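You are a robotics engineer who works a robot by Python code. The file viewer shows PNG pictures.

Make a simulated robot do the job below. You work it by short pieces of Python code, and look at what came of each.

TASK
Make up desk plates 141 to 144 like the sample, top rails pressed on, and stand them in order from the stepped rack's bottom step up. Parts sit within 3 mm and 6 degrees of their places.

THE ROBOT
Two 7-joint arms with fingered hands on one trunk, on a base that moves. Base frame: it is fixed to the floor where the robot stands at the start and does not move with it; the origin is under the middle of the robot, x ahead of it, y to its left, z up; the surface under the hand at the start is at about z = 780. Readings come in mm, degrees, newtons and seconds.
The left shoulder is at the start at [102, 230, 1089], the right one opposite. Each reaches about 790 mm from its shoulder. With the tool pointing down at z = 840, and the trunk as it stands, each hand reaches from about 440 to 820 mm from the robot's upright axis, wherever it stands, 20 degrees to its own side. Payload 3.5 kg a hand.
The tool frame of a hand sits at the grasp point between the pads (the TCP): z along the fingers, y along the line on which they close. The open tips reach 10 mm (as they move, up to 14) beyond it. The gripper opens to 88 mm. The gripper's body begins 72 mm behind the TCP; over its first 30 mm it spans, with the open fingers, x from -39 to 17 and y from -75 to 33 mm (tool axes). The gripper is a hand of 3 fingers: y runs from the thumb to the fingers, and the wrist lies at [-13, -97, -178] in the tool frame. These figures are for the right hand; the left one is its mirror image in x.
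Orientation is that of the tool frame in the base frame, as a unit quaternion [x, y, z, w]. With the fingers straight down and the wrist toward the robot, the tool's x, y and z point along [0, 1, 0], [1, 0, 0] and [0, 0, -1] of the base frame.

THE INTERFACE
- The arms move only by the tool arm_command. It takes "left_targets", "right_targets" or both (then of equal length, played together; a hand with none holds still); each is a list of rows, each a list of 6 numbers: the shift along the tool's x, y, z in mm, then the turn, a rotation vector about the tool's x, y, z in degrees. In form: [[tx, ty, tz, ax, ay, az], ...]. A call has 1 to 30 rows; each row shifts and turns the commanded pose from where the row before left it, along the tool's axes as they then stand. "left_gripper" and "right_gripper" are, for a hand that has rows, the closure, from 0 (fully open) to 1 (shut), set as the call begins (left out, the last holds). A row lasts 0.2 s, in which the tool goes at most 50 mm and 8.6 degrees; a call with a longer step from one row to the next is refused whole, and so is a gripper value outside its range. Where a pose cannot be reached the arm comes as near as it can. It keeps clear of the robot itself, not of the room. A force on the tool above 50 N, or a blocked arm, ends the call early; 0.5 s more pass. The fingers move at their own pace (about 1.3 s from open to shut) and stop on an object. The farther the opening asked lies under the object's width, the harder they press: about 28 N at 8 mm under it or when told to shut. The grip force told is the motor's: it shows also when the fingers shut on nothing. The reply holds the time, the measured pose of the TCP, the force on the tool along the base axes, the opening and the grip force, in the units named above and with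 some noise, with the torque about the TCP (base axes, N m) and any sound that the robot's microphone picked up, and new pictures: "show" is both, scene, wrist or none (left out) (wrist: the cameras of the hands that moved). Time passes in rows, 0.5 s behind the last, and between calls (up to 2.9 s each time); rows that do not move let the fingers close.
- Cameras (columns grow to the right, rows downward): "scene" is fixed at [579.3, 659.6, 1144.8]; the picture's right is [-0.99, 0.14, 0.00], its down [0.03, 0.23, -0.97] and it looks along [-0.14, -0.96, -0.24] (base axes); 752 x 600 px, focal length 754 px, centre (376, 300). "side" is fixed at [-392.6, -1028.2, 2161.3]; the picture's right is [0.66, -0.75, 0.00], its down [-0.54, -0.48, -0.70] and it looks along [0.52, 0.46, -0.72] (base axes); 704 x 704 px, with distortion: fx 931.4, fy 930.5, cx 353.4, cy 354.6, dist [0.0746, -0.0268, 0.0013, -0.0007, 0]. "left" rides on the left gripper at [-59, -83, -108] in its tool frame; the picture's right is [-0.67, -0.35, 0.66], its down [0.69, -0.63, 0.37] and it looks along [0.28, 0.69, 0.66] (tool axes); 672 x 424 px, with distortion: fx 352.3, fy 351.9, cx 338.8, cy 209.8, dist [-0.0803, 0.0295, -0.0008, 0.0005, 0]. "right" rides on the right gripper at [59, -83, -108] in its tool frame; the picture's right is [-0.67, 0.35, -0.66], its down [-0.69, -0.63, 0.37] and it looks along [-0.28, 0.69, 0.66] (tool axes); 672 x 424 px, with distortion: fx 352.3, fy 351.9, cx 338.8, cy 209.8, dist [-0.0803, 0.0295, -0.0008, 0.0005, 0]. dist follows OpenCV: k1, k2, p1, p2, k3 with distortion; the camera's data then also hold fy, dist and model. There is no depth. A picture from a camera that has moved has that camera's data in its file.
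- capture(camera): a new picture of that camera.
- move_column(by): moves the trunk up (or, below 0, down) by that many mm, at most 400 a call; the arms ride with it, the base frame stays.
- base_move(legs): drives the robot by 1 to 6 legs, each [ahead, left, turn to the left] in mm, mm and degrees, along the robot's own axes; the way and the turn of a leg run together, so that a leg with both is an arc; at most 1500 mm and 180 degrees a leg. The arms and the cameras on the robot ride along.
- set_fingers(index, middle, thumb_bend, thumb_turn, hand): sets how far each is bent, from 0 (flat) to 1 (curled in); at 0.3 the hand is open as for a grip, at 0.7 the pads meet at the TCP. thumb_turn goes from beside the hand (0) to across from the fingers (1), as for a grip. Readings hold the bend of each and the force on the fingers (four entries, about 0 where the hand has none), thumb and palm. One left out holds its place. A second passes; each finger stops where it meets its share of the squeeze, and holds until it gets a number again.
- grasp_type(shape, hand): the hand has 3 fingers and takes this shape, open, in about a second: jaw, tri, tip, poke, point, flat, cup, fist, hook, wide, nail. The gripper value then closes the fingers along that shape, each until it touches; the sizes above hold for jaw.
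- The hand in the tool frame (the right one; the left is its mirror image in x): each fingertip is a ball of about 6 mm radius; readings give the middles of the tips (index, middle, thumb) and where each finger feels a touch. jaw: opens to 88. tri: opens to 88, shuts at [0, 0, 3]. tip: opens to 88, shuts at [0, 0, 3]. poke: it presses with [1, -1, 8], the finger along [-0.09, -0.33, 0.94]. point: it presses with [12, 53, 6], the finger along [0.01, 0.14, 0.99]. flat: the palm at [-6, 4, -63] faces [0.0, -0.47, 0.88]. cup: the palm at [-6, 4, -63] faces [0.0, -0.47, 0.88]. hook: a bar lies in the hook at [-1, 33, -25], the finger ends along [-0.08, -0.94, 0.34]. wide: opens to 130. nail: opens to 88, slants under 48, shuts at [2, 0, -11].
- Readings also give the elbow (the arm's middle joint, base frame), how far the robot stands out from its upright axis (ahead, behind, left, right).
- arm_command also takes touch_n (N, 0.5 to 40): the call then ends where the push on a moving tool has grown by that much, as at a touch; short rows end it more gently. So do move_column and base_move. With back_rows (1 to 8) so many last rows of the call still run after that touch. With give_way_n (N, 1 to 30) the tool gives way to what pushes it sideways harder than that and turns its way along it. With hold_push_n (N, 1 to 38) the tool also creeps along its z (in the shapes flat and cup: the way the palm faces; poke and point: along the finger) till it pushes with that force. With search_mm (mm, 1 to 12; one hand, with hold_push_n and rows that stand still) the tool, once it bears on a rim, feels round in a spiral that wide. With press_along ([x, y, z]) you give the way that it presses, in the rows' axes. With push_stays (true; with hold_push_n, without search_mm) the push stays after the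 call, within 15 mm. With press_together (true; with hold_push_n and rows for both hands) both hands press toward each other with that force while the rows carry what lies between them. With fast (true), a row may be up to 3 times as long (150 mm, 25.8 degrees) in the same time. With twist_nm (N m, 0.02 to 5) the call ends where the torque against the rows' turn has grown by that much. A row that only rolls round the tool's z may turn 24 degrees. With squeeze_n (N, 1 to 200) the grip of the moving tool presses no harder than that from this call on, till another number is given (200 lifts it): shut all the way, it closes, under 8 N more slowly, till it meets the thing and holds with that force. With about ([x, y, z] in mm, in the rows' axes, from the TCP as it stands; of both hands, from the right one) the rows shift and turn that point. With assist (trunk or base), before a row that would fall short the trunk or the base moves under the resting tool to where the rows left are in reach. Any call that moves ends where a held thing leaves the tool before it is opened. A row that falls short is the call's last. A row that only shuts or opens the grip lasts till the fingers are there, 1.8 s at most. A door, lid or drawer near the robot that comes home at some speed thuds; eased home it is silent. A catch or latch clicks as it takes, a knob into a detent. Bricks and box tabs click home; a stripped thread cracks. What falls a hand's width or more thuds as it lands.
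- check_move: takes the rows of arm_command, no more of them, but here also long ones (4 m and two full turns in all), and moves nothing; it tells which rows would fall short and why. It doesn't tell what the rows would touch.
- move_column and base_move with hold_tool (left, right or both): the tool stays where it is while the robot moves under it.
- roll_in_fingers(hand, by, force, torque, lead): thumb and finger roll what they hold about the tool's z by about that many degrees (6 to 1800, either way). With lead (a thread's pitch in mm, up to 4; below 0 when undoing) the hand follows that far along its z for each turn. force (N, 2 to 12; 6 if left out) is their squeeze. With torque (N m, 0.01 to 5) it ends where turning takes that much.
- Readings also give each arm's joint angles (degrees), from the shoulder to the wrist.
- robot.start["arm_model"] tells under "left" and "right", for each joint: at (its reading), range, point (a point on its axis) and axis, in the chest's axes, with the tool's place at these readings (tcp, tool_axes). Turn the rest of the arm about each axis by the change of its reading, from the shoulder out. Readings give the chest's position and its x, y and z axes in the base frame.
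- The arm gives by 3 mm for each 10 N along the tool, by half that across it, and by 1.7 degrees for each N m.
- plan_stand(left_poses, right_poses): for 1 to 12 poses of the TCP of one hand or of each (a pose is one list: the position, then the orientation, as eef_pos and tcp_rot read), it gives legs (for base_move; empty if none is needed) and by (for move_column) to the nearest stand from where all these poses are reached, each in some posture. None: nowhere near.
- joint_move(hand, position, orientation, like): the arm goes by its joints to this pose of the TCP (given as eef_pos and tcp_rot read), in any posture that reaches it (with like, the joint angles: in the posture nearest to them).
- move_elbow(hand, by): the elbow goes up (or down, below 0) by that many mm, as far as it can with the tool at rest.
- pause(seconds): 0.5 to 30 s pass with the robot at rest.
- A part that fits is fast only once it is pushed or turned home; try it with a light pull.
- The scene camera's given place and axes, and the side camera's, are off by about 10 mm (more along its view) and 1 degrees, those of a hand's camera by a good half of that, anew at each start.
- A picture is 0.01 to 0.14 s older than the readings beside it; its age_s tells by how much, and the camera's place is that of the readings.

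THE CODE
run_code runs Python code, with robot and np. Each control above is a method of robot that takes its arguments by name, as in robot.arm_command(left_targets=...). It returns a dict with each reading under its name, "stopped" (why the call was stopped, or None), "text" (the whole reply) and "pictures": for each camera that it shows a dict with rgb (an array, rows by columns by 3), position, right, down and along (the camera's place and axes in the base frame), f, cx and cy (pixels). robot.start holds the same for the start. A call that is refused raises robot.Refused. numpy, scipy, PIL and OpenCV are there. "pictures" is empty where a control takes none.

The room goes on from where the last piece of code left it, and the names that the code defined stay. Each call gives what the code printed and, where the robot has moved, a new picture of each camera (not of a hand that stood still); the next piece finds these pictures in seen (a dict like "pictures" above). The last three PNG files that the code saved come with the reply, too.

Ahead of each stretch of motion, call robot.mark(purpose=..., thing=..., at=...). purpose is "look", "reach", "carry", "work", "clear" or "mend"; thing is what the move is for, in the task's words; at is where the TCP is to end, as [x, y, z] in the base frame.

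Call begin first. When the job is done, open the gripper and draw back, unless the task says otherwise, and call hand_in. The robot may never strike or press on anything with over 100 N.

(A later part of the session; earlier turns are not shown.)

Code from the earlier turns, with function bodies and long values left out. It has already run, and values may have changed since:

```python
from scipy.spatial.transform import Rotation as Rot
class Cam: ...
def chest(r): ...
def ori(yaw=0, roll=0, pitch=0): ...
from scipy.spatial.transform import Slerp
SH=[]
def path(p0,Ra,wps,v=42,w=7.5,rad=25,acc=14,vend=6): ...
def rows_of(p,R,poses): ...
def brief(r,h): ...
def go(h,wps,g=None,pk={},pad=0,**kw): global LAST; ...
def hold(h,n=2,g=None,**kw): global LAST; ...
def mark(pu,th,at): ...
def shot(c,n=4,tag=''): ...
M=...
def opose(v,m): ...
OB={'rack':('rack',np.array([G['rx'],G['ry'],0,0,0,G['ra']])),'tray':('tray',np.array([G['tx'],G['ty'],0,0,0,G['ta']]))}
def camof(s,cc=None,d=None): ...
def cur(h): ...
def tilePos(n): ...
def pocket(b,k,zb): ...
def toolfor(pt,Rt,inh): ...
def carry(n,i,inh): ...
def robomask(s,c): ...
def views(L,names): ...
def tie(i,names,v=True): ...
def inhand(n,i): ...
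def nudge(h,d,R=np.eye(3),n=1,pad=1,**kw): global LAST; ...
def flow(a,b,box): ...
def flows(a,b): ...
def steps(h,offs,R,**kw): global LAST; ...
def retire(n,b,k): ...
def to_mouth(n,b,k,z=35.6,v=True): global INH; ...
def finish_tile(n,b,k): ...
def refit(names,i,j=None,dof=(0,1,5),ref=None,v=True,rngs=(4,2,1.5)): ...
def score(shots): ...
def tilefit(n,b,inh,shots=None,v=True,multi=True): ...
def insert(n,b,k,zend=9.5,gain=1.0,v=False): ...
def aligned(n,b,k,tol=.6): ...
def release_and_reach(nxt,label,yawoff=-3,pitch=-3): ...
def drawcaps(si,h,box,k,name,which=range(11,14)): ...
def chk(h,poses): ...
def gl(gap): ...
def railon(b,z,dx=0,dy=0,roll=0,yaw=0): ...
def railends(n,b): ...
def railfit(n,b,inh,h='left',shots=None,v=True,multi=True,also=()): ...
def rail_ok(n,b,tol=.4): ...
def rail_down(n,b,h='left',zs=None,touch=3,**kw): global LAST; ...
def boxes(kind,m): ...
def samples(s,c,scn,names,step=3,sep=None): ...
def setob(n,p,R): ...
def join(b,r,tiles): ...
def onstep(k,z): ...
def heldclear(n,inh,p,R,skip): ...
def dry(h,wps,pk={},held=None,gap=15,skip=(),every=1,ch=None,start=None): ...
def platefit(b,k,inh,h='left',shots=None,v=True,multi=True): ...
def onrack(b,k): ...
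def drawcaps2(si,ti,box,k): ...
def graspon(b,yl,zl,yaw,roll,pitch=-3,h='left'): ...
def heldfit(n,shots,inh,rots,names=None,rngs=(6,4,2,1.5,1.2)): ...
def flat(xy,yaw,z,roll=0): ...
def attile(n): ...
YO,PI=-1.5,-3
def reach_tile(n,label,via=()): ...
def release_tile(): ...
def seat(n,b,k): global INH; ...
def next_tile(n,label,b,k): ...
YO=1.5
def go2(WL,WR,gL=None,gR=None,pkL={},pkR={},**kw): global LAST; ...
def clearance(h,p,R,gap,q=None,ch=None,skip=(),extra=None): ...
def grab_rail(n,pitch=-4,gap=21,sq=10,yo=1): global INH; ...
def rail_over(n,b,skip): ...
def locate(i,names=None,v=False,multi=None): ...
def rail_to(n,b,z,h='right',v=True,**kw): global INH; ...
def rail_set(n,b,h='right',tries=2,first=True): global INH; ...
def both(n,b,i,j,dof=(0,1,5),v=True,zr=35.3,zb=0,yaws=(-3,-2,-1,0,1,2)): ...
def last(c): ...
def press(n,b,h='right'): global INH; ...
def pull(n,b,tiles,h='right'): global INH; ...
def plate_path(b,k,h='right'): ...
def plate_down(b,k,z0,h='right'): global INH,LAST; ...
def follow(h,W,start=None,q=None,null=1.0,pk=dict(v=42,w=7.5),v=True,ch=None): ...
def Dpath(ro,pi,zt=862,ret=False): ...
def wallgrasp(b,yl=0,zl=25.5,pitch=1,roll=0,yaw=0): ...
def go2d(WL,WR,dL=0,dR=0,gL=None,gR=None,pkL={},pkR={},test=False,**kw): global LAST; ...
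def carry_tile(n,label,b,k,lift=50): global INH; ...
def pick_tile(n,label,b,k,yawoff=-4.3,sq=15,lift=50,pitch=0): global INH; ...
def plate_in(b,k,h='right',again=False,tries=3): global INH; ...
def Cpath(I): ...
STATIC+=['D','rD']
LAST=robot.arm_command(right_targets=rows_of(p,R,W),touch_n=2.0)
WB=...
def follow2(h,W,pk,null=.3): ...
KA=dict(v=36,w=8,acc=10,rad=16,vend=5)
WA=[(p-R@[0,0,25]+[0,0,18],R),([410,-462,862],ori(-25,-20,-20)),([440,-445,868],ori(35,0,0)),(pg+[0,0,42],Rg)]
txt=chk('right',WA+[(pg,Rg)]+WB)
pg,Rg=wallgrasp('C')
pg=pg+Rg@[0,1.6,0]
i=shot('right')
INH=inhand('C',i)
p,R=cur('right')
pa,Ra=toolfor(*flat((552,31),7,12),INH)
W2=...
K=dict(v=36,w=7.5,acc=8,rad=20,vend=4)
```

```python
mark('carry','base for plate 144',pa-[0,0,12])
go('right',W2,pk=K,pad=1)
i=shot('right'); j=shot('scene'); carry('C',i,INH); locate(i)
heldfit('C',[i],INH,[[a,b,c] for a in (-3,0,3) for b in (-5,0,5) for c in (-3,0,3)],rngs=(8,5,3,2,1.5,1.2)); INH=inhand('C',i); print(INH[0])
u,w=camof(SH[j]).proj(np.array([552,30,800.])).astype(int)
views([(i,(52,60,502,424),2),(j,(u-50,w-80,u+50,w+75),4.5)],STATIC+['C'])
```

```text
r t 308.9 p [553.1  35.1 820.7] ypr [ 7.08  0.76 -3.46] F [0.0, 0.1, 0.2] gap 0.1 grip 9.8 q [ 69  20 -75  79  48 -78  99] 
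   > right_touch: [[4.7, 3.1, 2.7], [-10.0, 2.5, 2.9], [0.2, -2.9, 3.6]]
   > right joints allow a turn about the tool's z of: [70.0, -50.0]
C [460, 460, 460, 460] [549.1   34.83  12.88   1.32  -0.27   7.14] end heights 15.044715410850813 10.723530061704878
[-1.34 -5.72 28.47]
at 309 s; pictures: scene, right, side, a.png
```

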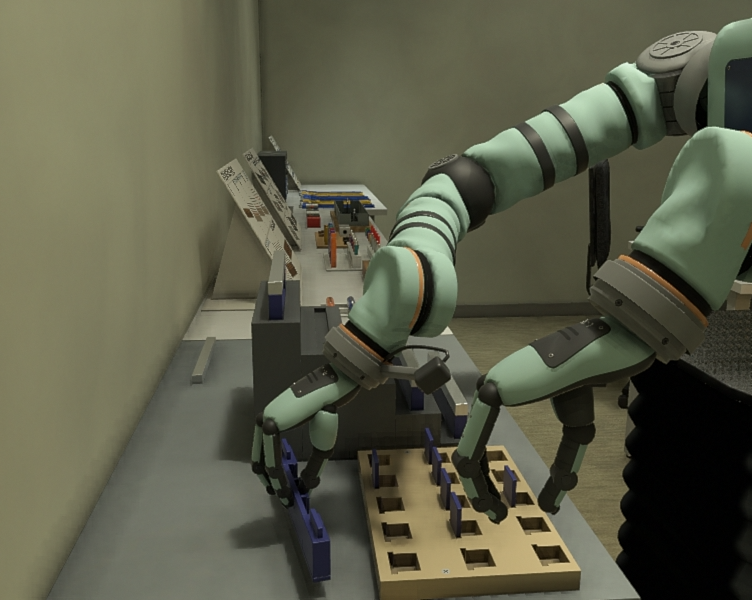

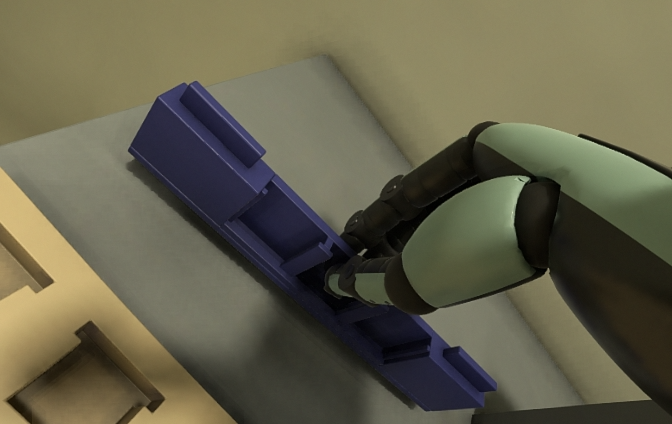

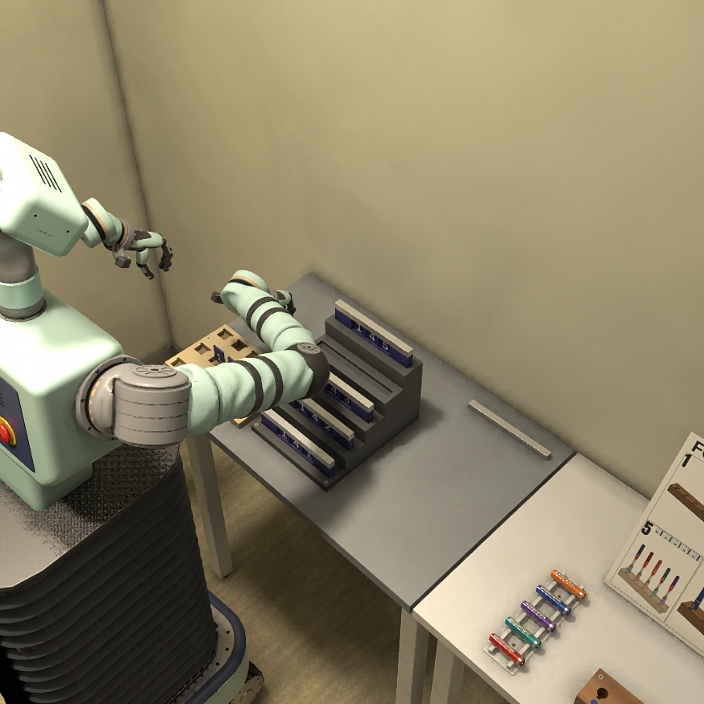

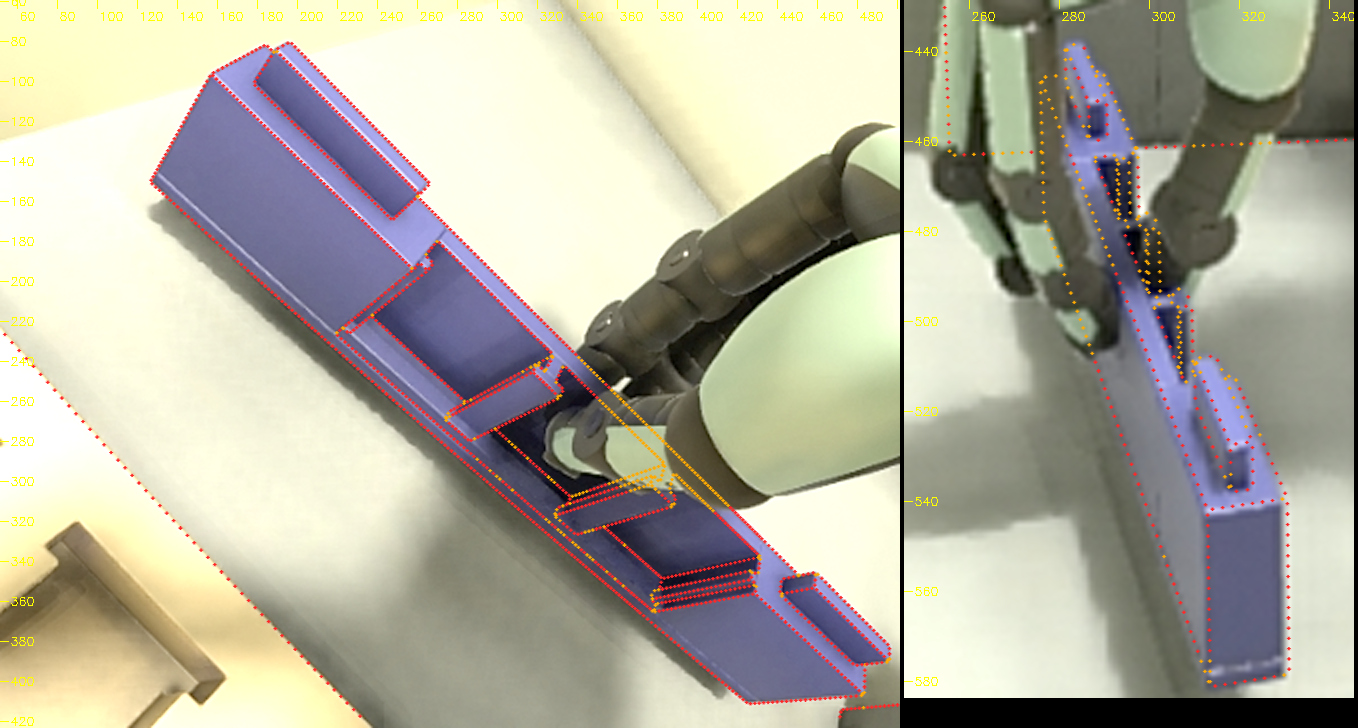

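```python
p,R=cur('right'); pt,Rt=opose(OB['C'][1],M); W=[]; xy=(550,35); yw=6.8
pe,Re=flat(xy,yw,3.0)
for s in (.3,.65,1): W.append(toolfor(pt+(pe-pt)*s,Slerp([0,1],Rot.from_matrix([Rt,Re]))(s).as_matrix(),INH))
for z in (1.6,.4,-.7,-1.7,-2.7,-3.7): W.append(toolfor(*flat(xy,yw,z),INH))
LAST=robot.arm_command(right_targets=rows_of(p,R,W),touch_n=2.0); brief(LAST,'right')
i=shot('right'); j=shot('scene'); carry('C',i,INH); locate(i)
heldfit('C',[i],INH,[[a,b,c] for a in (-1,1) for b in (-3,0,3) for c in (-2,0,2)],rngs=(8,5,3,2,1.5,1.2)); INH=inhand('C',i); print(INH[0])
p,R=cur('right'); rp=opose(OB['r3'][1],M)[0]; Rr3=ori(OB['r3'][1][5]+1,0,-8)
WR=[(p+[0,0,50],R),([460,0,930],ori(4,0,-3)),([430,-120,962],ori(2,0,-3)),([440,-330,958],ori(0,0,-5)),([500,-420,915],Rr3),(rp+[-20,0,70],Rr3),(rp+[0,0,40],Rr3)]
KR=dict(v=42,acc=10,rad=22,vend=5)
dry('right',WR,KR,gap=22,skip=['C']); print(chk('right',WR+[(rp+[0,0,12],Rr3)])); print(follow('right',WR+[(rp+[0,0,12],Rr3)],v=False))
print(clearance('right',rp+[0,0,12.2],Rr3,22,[44,60,-41,58,85,-44,11],skip=['r3']))
t=tilePos('t13'); Rg=ori(OB['tray'][1][5]+YO,0,PI); WL=[(t+[8,0,45],Rg),(t+[0,0,22],Rg)]; KL=dict(v=36,acc=11,rad=16,vend=5)
dry('left',WL,KL,gap=20); go2d(WL,WR,dL=9,pkL=KL,pkR=KR,test=True)
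```

```text
r t 310.8 p [554.1  35.9 808.7] ypr [ 6.63 -0.59 -3.13] F [-0.3, -0.6, 0.0] gap 0.1 grip 10.7 q [ 69  18 -75  76  47 -78  99] STOP:stopped in row 7 (right hand): the force on the tool changed by as much as was asked; the commanded pose now lies on the row's line, as far along as the tool got
   > right_touch: [[4.3, 2.0, 3.1], [-9.1, 2.4, 2.6], [0.2, -3.1, 3.2]]
   > right joints allow a turn about the tool's z of: [70.0, -50.0]
   > stopped in row 7 (right hand): the force on the tool changed by as much as was asked; the commanded pose now lies on the row's line, as far along as the tool got
C [481, 481, 481, 481] [549.93  35.89   0.71   0.14   0.37   6.69] end heights 0.9361038413429696 0.47903425817764855
[-1.27 -5.91 28.35]
rows 24 arm (8.9, 'wall', 5, 23) held (1000000000.0,) end q [ 57  50 -55  34 100 -32  -7] 0.0
every row is in reach
every row is in reach
(np.float64(7.824925459693276), np.float64(0.016033768771828195), array([ 56.49,  39.24, -24.93,  17.68,  86.93, -36.12, -24.3 ]))
([(-0.1, 'table', 8), (8.9, 'wall', 5), (65.1, 'rack', 12)], array([ 57,  41, -34,  19,  94, -34, -23]), 0.2)
rows 9 arm (16.0, 't13', 8, 8) held (1000000000.0,) end q [  51   39  -69  122   51 -110  120] 0.1
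every row is in reach
arm-arm [127, 121, 121, 107, 100, 110, 144, 181, 220, 250, 270, 282, 290, 298, 298, 312, 339, 339, 339, 338, 338, 334, 326, 323]
at 311 s; pictures: scene, right, side
```

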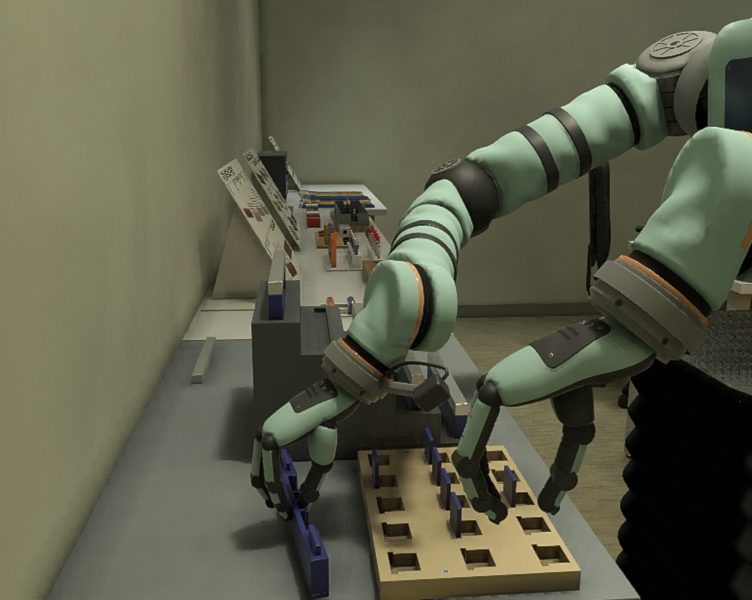

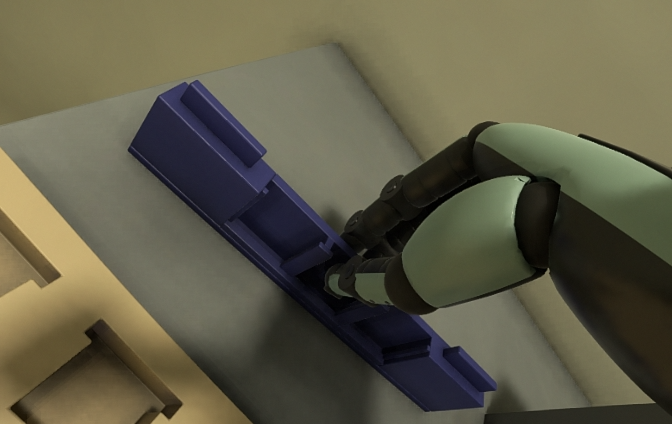

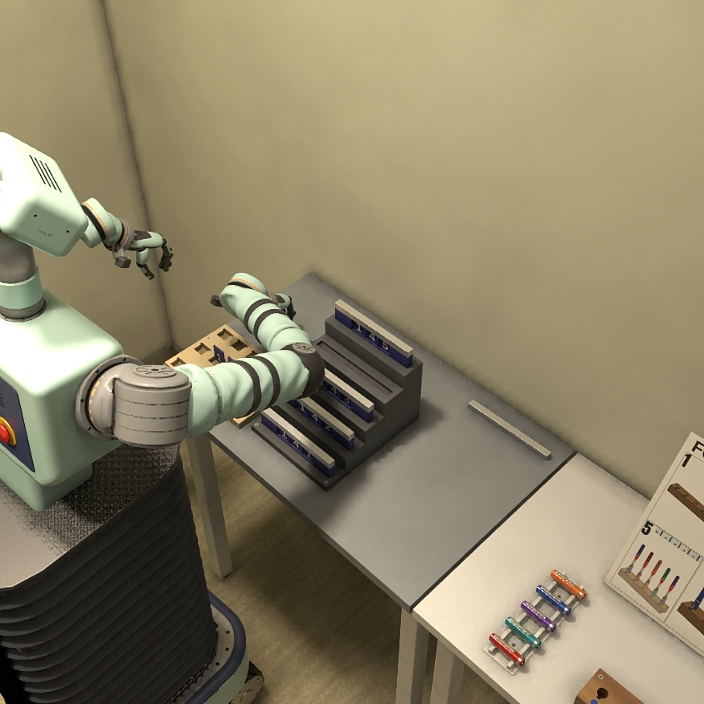

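```python
OB['C'][1][2:5]=0
mark('clear','base for plate 144',p+[0,0,50])
hold('right',1,g=gl(20.5))
p,R=cur('right')
WR=[(p+[0,0,50],R),([460,0,930],ori(4,0,-3)),([430,-120,962],ori(2,0,-3)),([440,-330,958],ori(0,0,-5)),([510,-425,925],Rr3),(rp+[-7,0,92],Rr3)]
WL=[(t+[0,0,75],Rg)]
dry('right',WR,KR,gap=22,skip=['C'])
mark('reach','digit tile 1 for plate 144',t+[0,0,-1])
go2d(WL,WR,dL=10,pkL=KL,pkR=KR)
LAST=robot.move_column(by=-50); brief(LAST,'left'); brief(LAST,'right'); print(chest(LAST))
STATIC.append('C')
ok=attile('t13'); print(ok)
i=last('left'); j=shot('scene'); refit(['C'],i,j)
views([(i,(0,0,672,424),1.5),(j,(u-50,w-80,u+50,w+75),4)],STATIC)
```

```text
r t 312.3 p [554.1  36.  808.7] ypr [ 6.79 -0.68 -3.21] F [0.8, 0.1, -0.2] gap 17.2 grip 0.1 q [ 69  18 -75  76  47 -78  99] 
   > left_mean force: [-0.02, 0.0, -0.01]
   > right_mean force: [-0.07, 0.09, 0.08]
   > right joints allow a turn about the tool's z of: [70.0, -50.0]
rows 23 arm (15.9, 'wall', 5, 22) held (1000000000.0,) end q [ 58  60 -58  50  92 -35  11] 0.0
every row is in reach
l t 318.2 p [416.5  73.  899.1] ypr [-1.45  0.28 -2.99] F [1.2, 0.3, 0.7] gap 19.2 grip 0.1 q [  57   41  -65  128   64 -120  126] 
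   > left joints allow a turn about the tool's z of: [320.0, -20.0]
   > right joints allow a turn about the tool's z of: [0.0, 0.0]
r t 318.2 p [ 657.7 -470.5  870. ] ypr [-1.78  0.13 -8.11] F [0.4, -0.2, -0.8] gap 17.2 grip 0.1 q [ 56  62 -56  54  88 -37  15] 
   > left joints allow a turn about the tool's z of: [320.0, -20.0]
   > right joints allow a turn about the tool's z of: [0.0, 0.0]
l t 319.4 p [417.   72.1 850.4] ypr [-1.55 -0.2  -2.84] F [0.3, -0.9, 0.1] gap 19.2 grip 0.0 q [  37   25  -43  131   57 -136  109] 
r t 319.4 p [ 656.1 -471.6  821.3] ypr [-1.76  0.37 -8.03] F [0.4, -0.2, -0.6] gap 17.2 grip 0.2 q [ 48  60 -32  61  76 -47  19] 
(array([  23.7,   -1.3, 1125. ]), array([[ 0.99,  0.  ,  0.17],
       [ 0.  ,  1.  , -0.  ],
       [-0.17,  0.  ,  0.99]]))
t13 moved by [0.05 0.2 ] hand at [-2.02 -1.96 26.3 ]
True
C [550.11  35.62   0.     0.     0.     6.59]
at 319 s; pictures: scene, right, left, side, b.png, a.png
```

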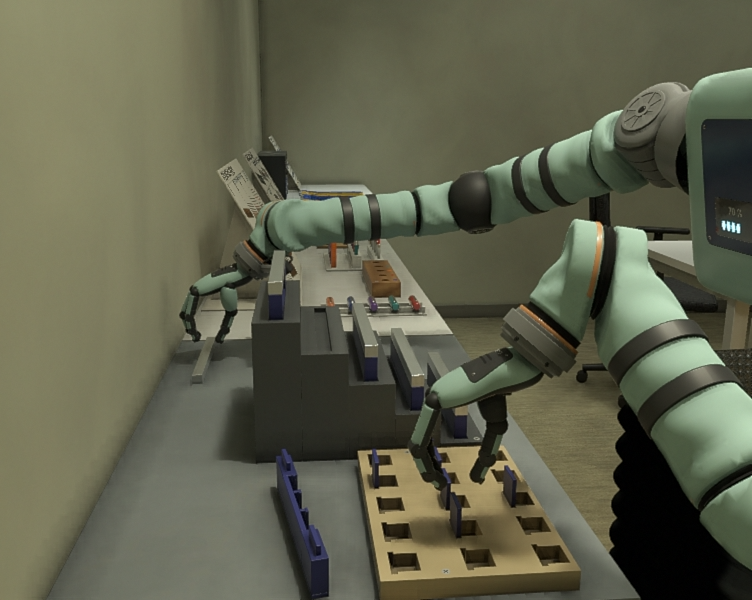

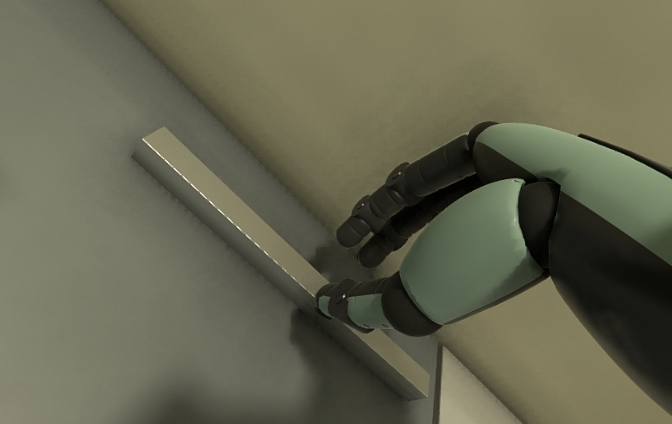

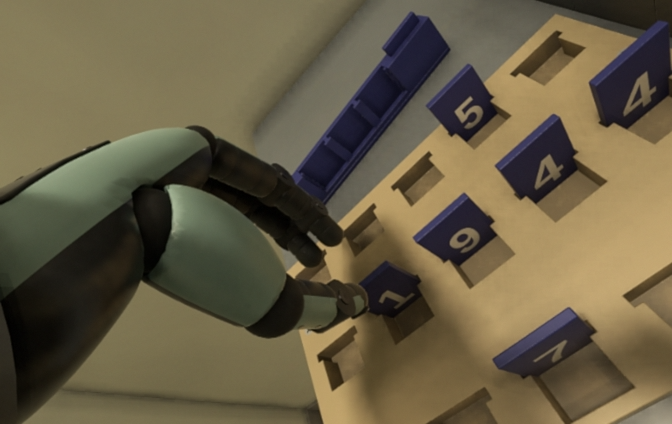

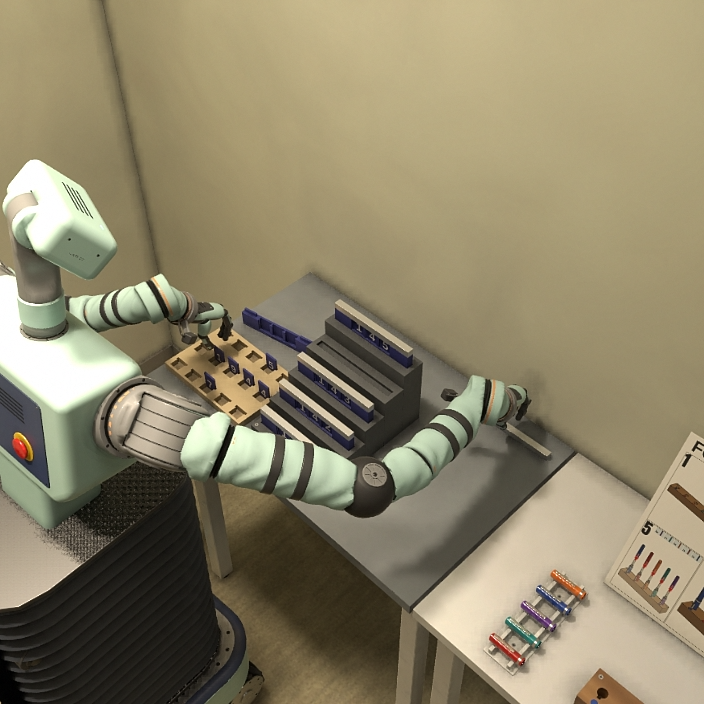

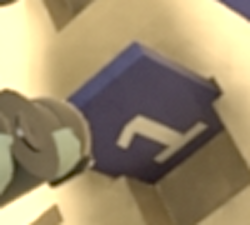

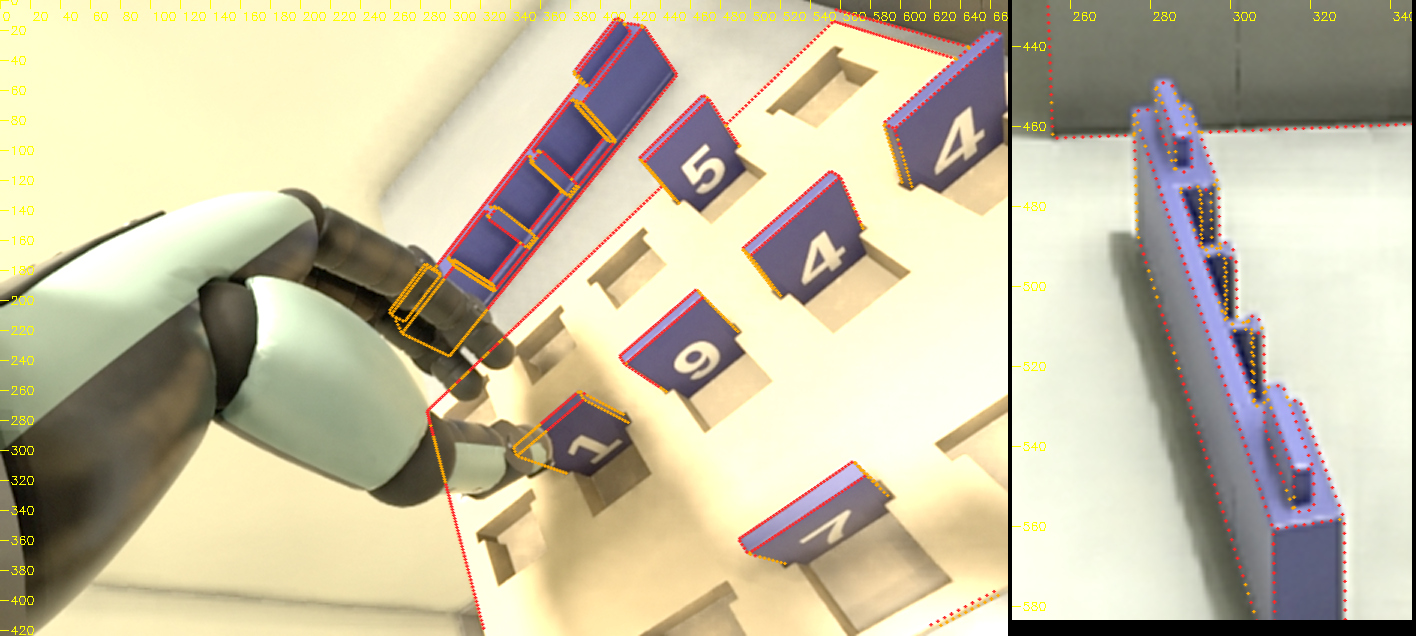

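```python
Rg=ori(OB['tray'][1][5]+YO,0,PI); Rp=ori(8,0,-4); W=[]
for n,k in (('t13',1),('t11',0),('t10',-1)):
    t=tilePos(n); pk_=pocket('C',k,45)[0]
    W+=[(t+[0,0,22],Rg),(t+[0,0,-1.5],Rg),(t+[0,0,54],Rg),(pk_+[0,0,54],Rp),(pk_+[0,0,3],Rp),(pk_+[0,0,38],Rp)]
txt=chk('left',W); print(txt)
if txt.startswith('every'):
    r=pick_tile('t13','digit tile 1 for plate 144','C',1,yawoff=YO,sq=8,pitch=PI); print(r,LAST['left_finger forces'])
```

```text
every row is in reach
l t 320.3 p [420.2  73.9 821.9] ypr [-1.62  0.13 -3.32] F [0.7, -0.1, -0.1] gap 19.2 grip 0.0 q [  37   28  -47  128   49 -126  106] 
   > left joints allow a turn about the tool's z of: [320.0, -50.0]
l t 321.7 p [419.8  74.  822. ] ypr [-1.71 -0.11 -3.24] F [-0.1, 0.8, -0.4] gap 0.0 grip 7.8 q [  37   28  -47  128   49 -126  106] 
   > left_mean force: [0.13, 0.11, 0.33]
   > left_touch: [[-4.9, 0.9, 3.5], [8.9, 2.1, 3.5], [0.1, -2.2, 3.5]]
   > right_mean force: [-0.07, -0.05, 0.12]
   > left joints allow a turn about the tool's z of: [320.0, -50.0]
in hand [ 0.99 -0.74 -2.72] [3.7, 3.4, 0.0, 0.0, 7.4, 0.0]
l t 324.1 p [549.2  67.7 862. ] ypr [ 7.96  0.32 -3.52] F [0.2, -0.4, 0.1] gap 0.0 grip 8.3 q [  52   22  -38  104   52 -122  102] 
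   > left_touch: [[-5.2, 2.6, 3.3], [9.1, 0.4, 2.8], [-0.4, -3.6, 2.9]]
   > left joints allow a turn about the tool's z of: [310.0, -60.0]
predicted [ 1.07 33.92 45.14] [ 0.39 -0.41 -0.39]
fitted 300 [ 1.28 33.35 45.83] [0.56 1.78 3.23]
fitted 302 [ 1.28 33.35 45.82] [0.54 1.79 3.25]
fitted 302 [ 1.28 33.35 45.81] [0.54 1.79 3.26]
(215, 216) [4.4, 3.5, 0.1, 0.0, 8.1, 0.0]
at 324 s; pictures: scene, left, side, a.png
```

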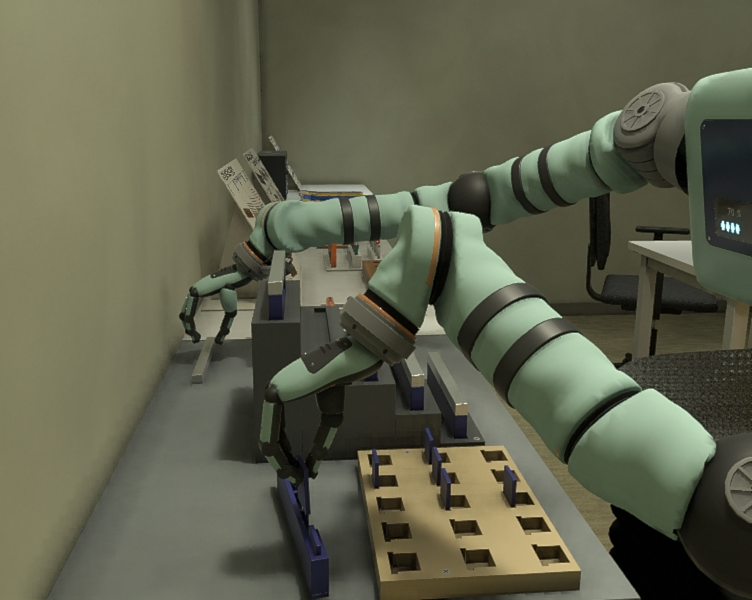

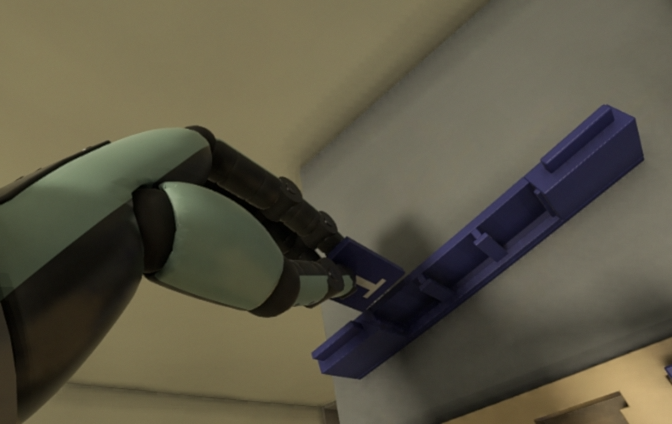

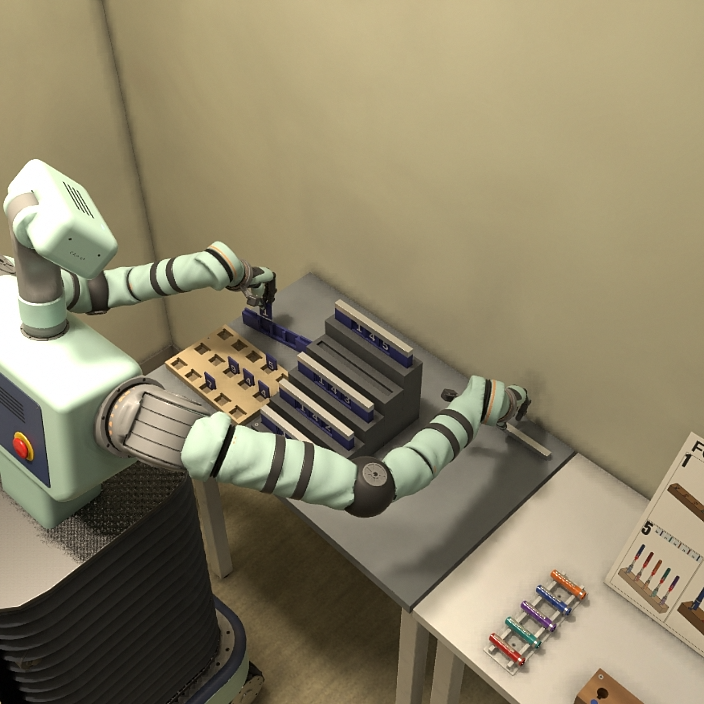

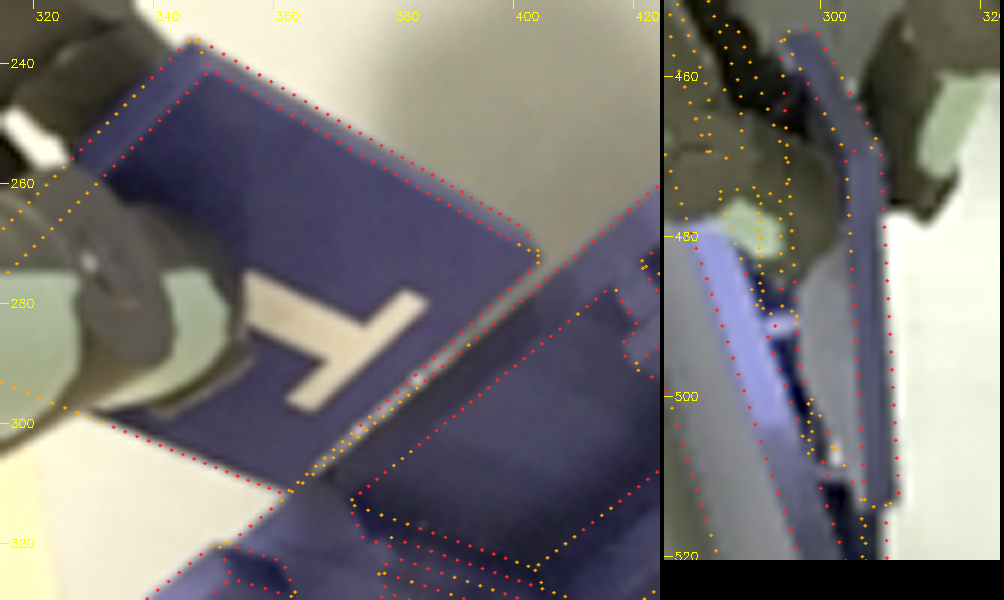

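```python
i,j=r; refit(['C'],i,j); i,j=tilefit('t13','C',INH,shots=(i,j),v=False); INH=inhand('t13',i)
ok=seat('t13','C',1); print(ok,[ (k,LAST[k]) for k in LAST if 'elbow' in k])
i,j=last('left'),last('scene'); views([(i,(300,220,440,340),6),(j,(235,420,345,580),5)],['t13','C'])
```

```text
C [550.08  34.67   0.     0.     0.     6.59]
predicted [ 1.26 33.36 45.83] [0.53 1.78 3.25]
fitted 301 [ 1.28 33.38 45.83] [0.56 1.77 3.2 ]
fitted 301 [ 1.28 33.38 45.83] [0.56 1.77 3.2 ]
fitted 301 [ 1.28 33.38 45.82] [0.55 1.79 3.2 ]
l t 325.0 p [545.4  69.2 850.8] ypr [ 5.1  -0.23 -5.18] F [0.5, -0.6, 0.8] gap 0.0 grip 8.5 q [  51   25  -41  105   49 -116   99] 
   > left_touch: [[-6.5, 2.6, 3.2], [9.0, 0.6, 3.0], [0.6, -3.0, 2.3]]
   > left joints allow a turn about the tool's z of: [300.0, -60.0]
predicted [ 0.21 33.75 35.4 ] [-0.11  0.27  0.46]
fitted 294 [-0.04 33.64 35.16] [-0.39  0.92  0.41]
fitted 294 [-0.04 33.64 35.16] [-0.39  0.92  0.41]
fitted 294 [-0.04 33.64 35.16] [-0.39  0.92  0.41]
l t 327.9 p [546.2  70.1 826.9] ypr [ 5.1  -0.23 -5.18] F [0.1, 0.4, 0.0] gap 0.0 grip 8.1 q [  50   26  -43  104   45 -110   98] 
   > left_touch: [[-5.2, 2.5, 2.9], [9.1, 0.8, 2.6], [-0.5, -2.0, 3.0]]
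   > left joints allow a turn about the tool's z of: [300.0, -70.0]
predicted [ 0.05 35.04  9.06] [-0.05  1.44  0.32]
fitted 112 [ 0.2  34.08 10.15] [-0.86  0.16  2.37]
OK
True [('left_elbow', [288.9, 313.5, 919.7]), ('right_elbow', [246.6, -465.5, 1019.7])]
at 328 s; pictures: scene, left, side, a.png
```

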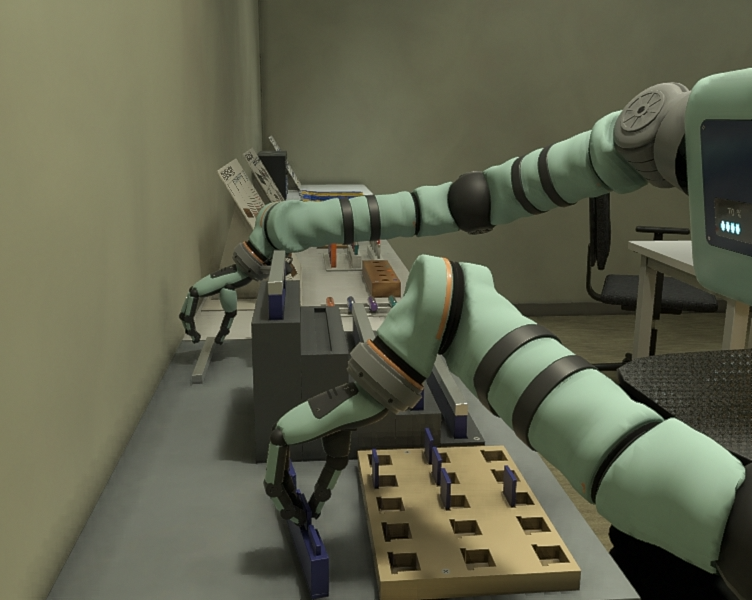

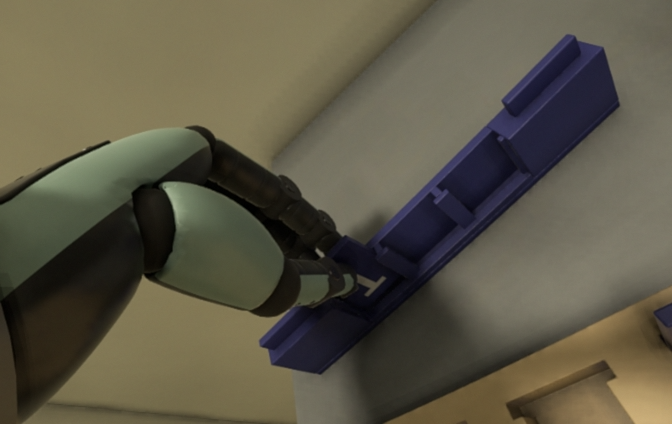

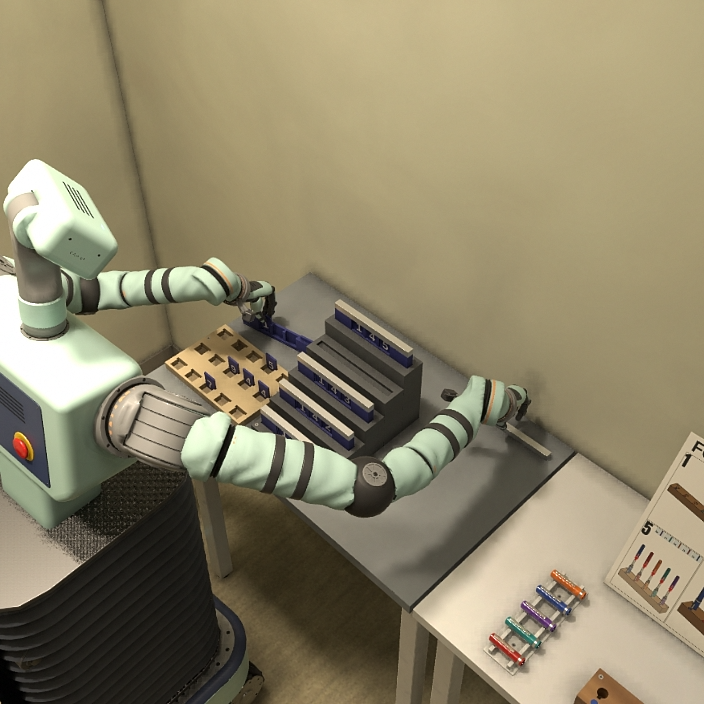

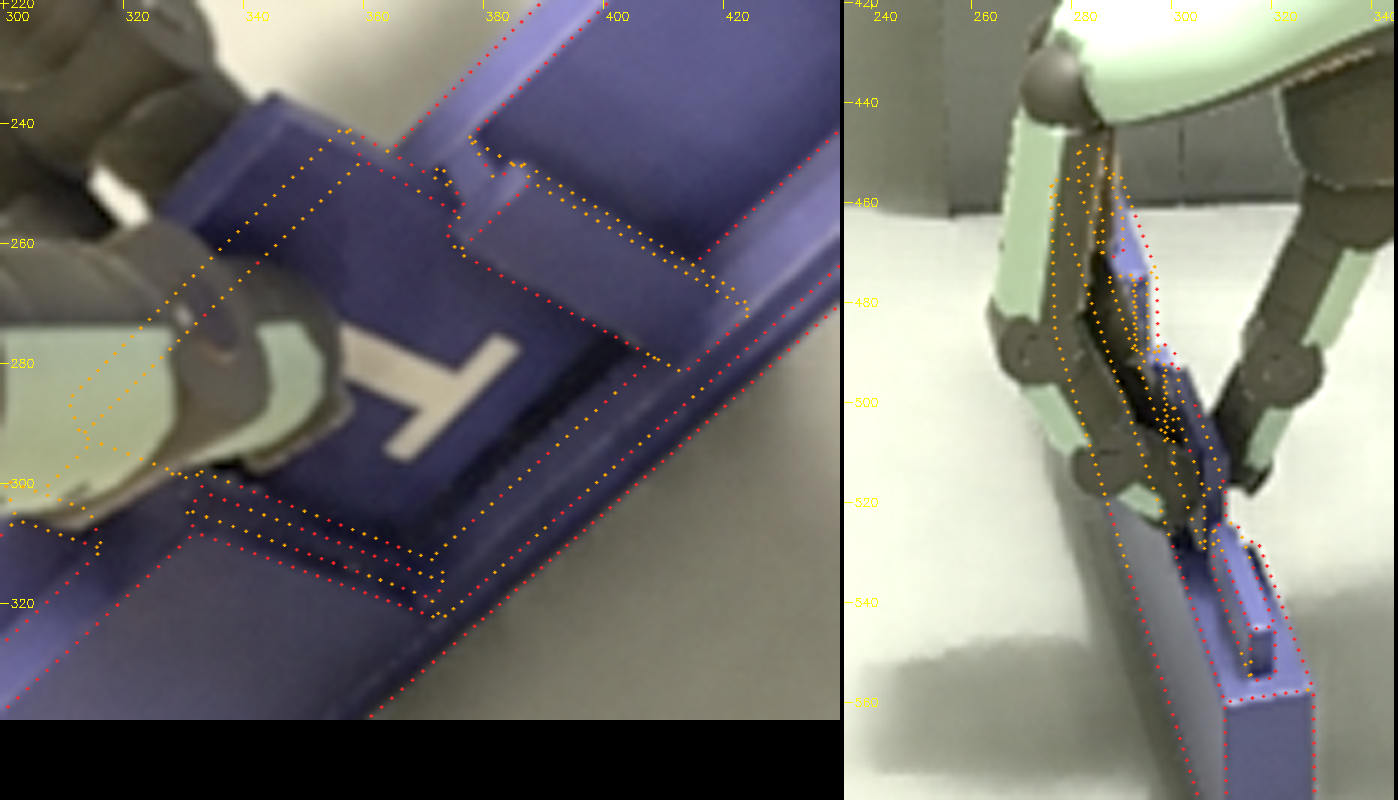

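```python
print(clearance('left',tilePos('t11')-[0,0,2],Rg,21,skip=['t11']),clearance('left',tilePos('t10')-[0,0,2],Rg,21,skip=['t10']))
ok=next_tile('t11','digit tile 4 for plate 144','C',0); print(ok, LAST['left_finger forces'])
```

```text
([(14.3, 'tray', 8), (19.4, 't12', 4), (20.4, 't21', 1)], array([  41,   11,  -53,  117,   45, -134,  111]), 0.1) ([(14.3, 'tray', 8), (19.6, 't11', 4), (25.0, 'rack', 2)], array([  44,    4,  -55,  109,   44, -134,  114]), 0.0)
l t 329.5 p [546.2  69.9 827. ] ypr [ 5.1  -0.31 -5.1 ] F [0.2, 0.2, 0.2] gap 19.8 grip 0.1 q [  50   26  -43  104   45 -110   98] 
   > left joints allow a turn about the tool's z of: [300.0, -70.0]
l t 331.9 p [411.3 -17.7 845.2] ypr [-1.71 -0.19 -3.33] F [-0.1, 0.1, 0.2] gap 19.8 grip 0.1 q [  45   12  -52  120   55 -142  119] 
   > left joints allow a turn about the tool's z of: [330.0, -20.0]
t11 moved by [0.04 0.  ] hand at [-1.5   0.57 21.34]
l t 332.7 p [415.4 -19.1 823. ] ypr [-1.7  -0.03 -3.16] F [-0.5, -0.6, 0.7] gap 19.8 grip 0.0 q [  45   14  -56  117   50 -135  117] 
   > left joints allow a turn about the tool's z of: [330.0, -30.0]
l t 334.0 p [415.2 -19.3 823.2] ypr [-1.71 -0.11 -3.24] F [-0.6, -0.3, -0.1] gap 0.2 grip 7.6 q [  45   14  -56  117   50 -135  117] 
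   > left_mean force: [-0.08, -0.1, 0.01]
   > left_touch: [[-4.9, 2.0, 3.6], [9.1, 1.9, 1.5], [-0.3, -2.1, 3.2]]
   > right_mean force: [0.42, 0.09, 0.12]
   > left joints allow a turn about the tool's z of: [330.0, -30.0]
in hand [ 0.74 -1.42 -1.87] [3.6, 0.9, 0.0, 0.1, 4.8, 0.0]
l t 336.6 p [551.4  35.6 861.7] ypr [ 7.96  0.19 -3.18] F [0.5, -0.2, -0.5] gap 0.2 grip 7.9 q [  58   21  -45   99   55 -122  108] 
   > left_touch: [[-5.6, 2.5, 4.0], [9.9, 3.5, 2.8], [0.0, -2.3, 3.3]]
   > left joints allow a turn about the tool's z of: [170.0, -50.0]
predicted [-0.1  -0.26 43.21] [0.68 0.22 0.04]
fitted 248 [ 0.26 -0.24 43.87] [ 1.43  2.89 -5.17]
fitted 248 [ 0.26 -0.24 43.87] [ 1.43  2.89 -5.17]
fitted 248 [ 0.26 -0.24 43.87] [ 1.43  2.89 -5.17]
True [6.2, 2.5, 0.0, 0.0, 8.8, 0.0]
at 337 s; pictures: scene, left, side, b.png, a.png
```

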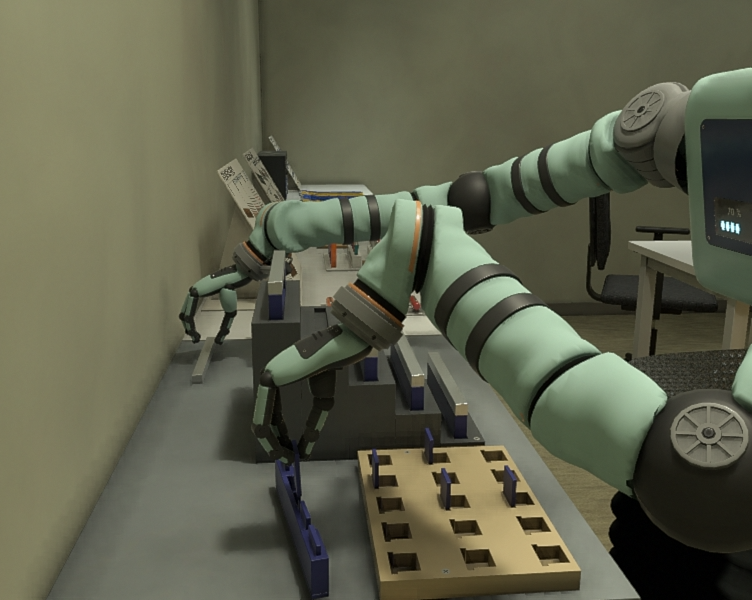

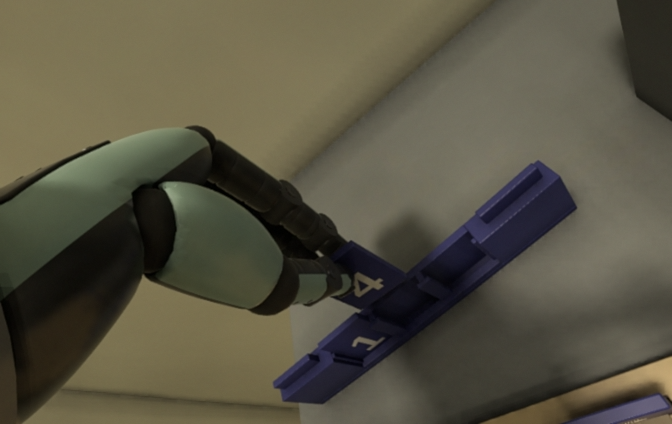

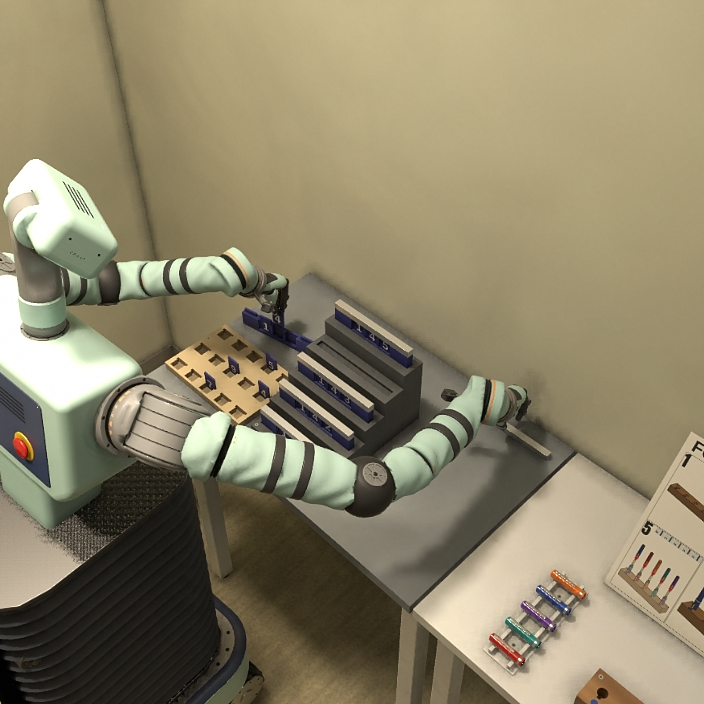

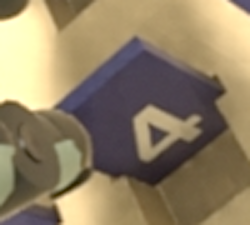

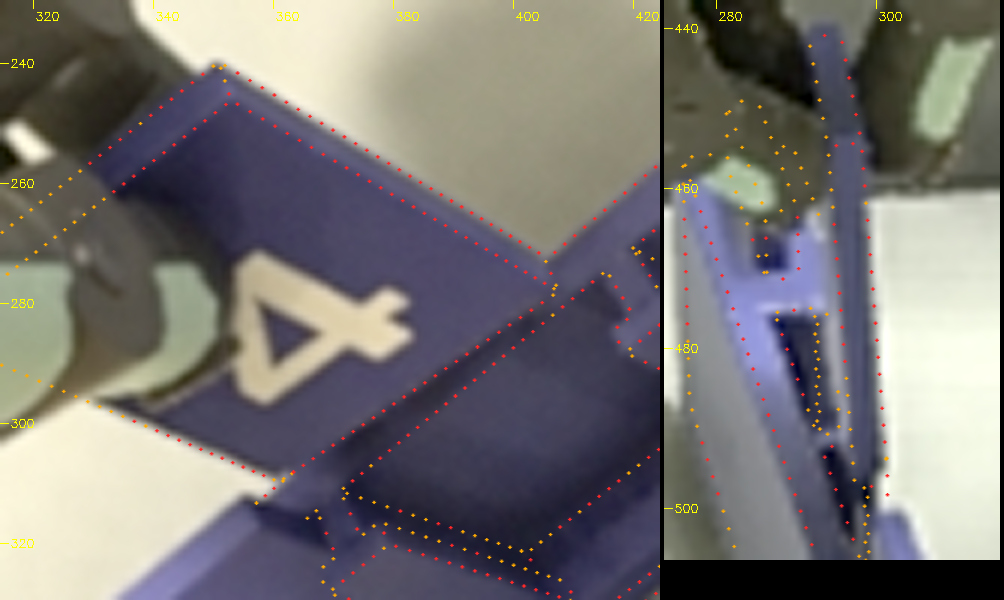

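```python
ok=seat('t11','C',0); print(ok,LAST['left_finger forces'])
i,j=last('left'),last('scene'); views([(i,(300,220,440,340),6),(j,(235,420,345,580),5)],['t11','C'])
```

```text
l t 337.7 p [549.1  35.9 853.9] ypr [13.43 -1.51 -5.87] F [0.0, -0.4, 1.0] gap 0.2 grip 8.0 q [  57   20  -46  100   50 -123  114] 
   > left_touch: [[-5.0, 2.2, 4.4], [9.7, 2.4, 2.2], [0.3, -2.2, 3.2]]
   > left joints allow a turn about the tool's z of: [200.0, -50.0]
predicted [ 0.36  0.51 35.85] [-0.03 -0.05  0.15]
fitted 254 [ 0.85  0.93 35.12] [-0.07  0.07  0.96]
fitted 254 [ 0.85  0.93 35.12] [-0.07  0.07  0.96]
fitted 254 [ 0.85  0.93 35.12] [-0.07  0.07  0.96]
l t 338.2 p [547.3  34.9 853.3] ypr [12.28 -1.45 -5.88] F [0.3, 0.4, -0.3] gap 0.2 grip 7.9 q [  57   20  -46  100   51 -122  114] 
   > left_touch: [[-4.7, 2.6, 4.5], [10.4, 3.2, 2.3], [-0.3, -1.7, 2.9]]
   > left joints allow a turn about the tool's z of: [200.0, -50.0]
predicted [-0.27  0.22 35.56] [-0.04  0.11 -0.05]
fitted 265 [-0.28  0.23 35.56] [-0.07  0.08  0.14]
fitted 266 [-0.29  0.22 35.58] [-0.07  0.08  0.1 ]
fitted 266 [-0.32  0.19 35.63] [-0.07  0.07  0.02]
l t 340.2 p [548.9  33.  850.1] ypr [12.28 -1.45 -5.88] F [0.4, 1.1, 1.9] gap 0.2 grip 7.9 q [  57   20  -47  100   50 -121  113] STOP:stopped in row 8 (left hand): the force on the tool changed by as much as was asked; the commanded pose now lies on the row's line, as far along as the tool got
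   > left_touch: [[-5.5, 1.8, 4.5], [9.8, 2.1, 2.6], [0.2, -2.8, 3.0]]
   > left joints allow a turn about the tool's z of: [190.0, -60.0]
   > stopped in row 8 (left hand): the force on the tool changed by as much as was asked; the commanded pose now lies on the row's line, as far along as the tool got
predicted [-0.31 -0.26 31.72] [-0.12 -0.   -0.  ]
fitted 231 [-0.04 -0.79 31.9 ] [-1.01 -0.2  -0.85]
fitted 231 [-0.04 -0.79 31.9 ] [-1.01 -0.2  -0.85]
fitted 231 [-0.04 -0.79 31.9 ] [-1.01 -0.2  -0.85]
NOT IN
False [6.4, 2.7, 0.0, 0.0, 9.0, 0.0]
at 340 s; pictures: scene, left, side, a.png
```

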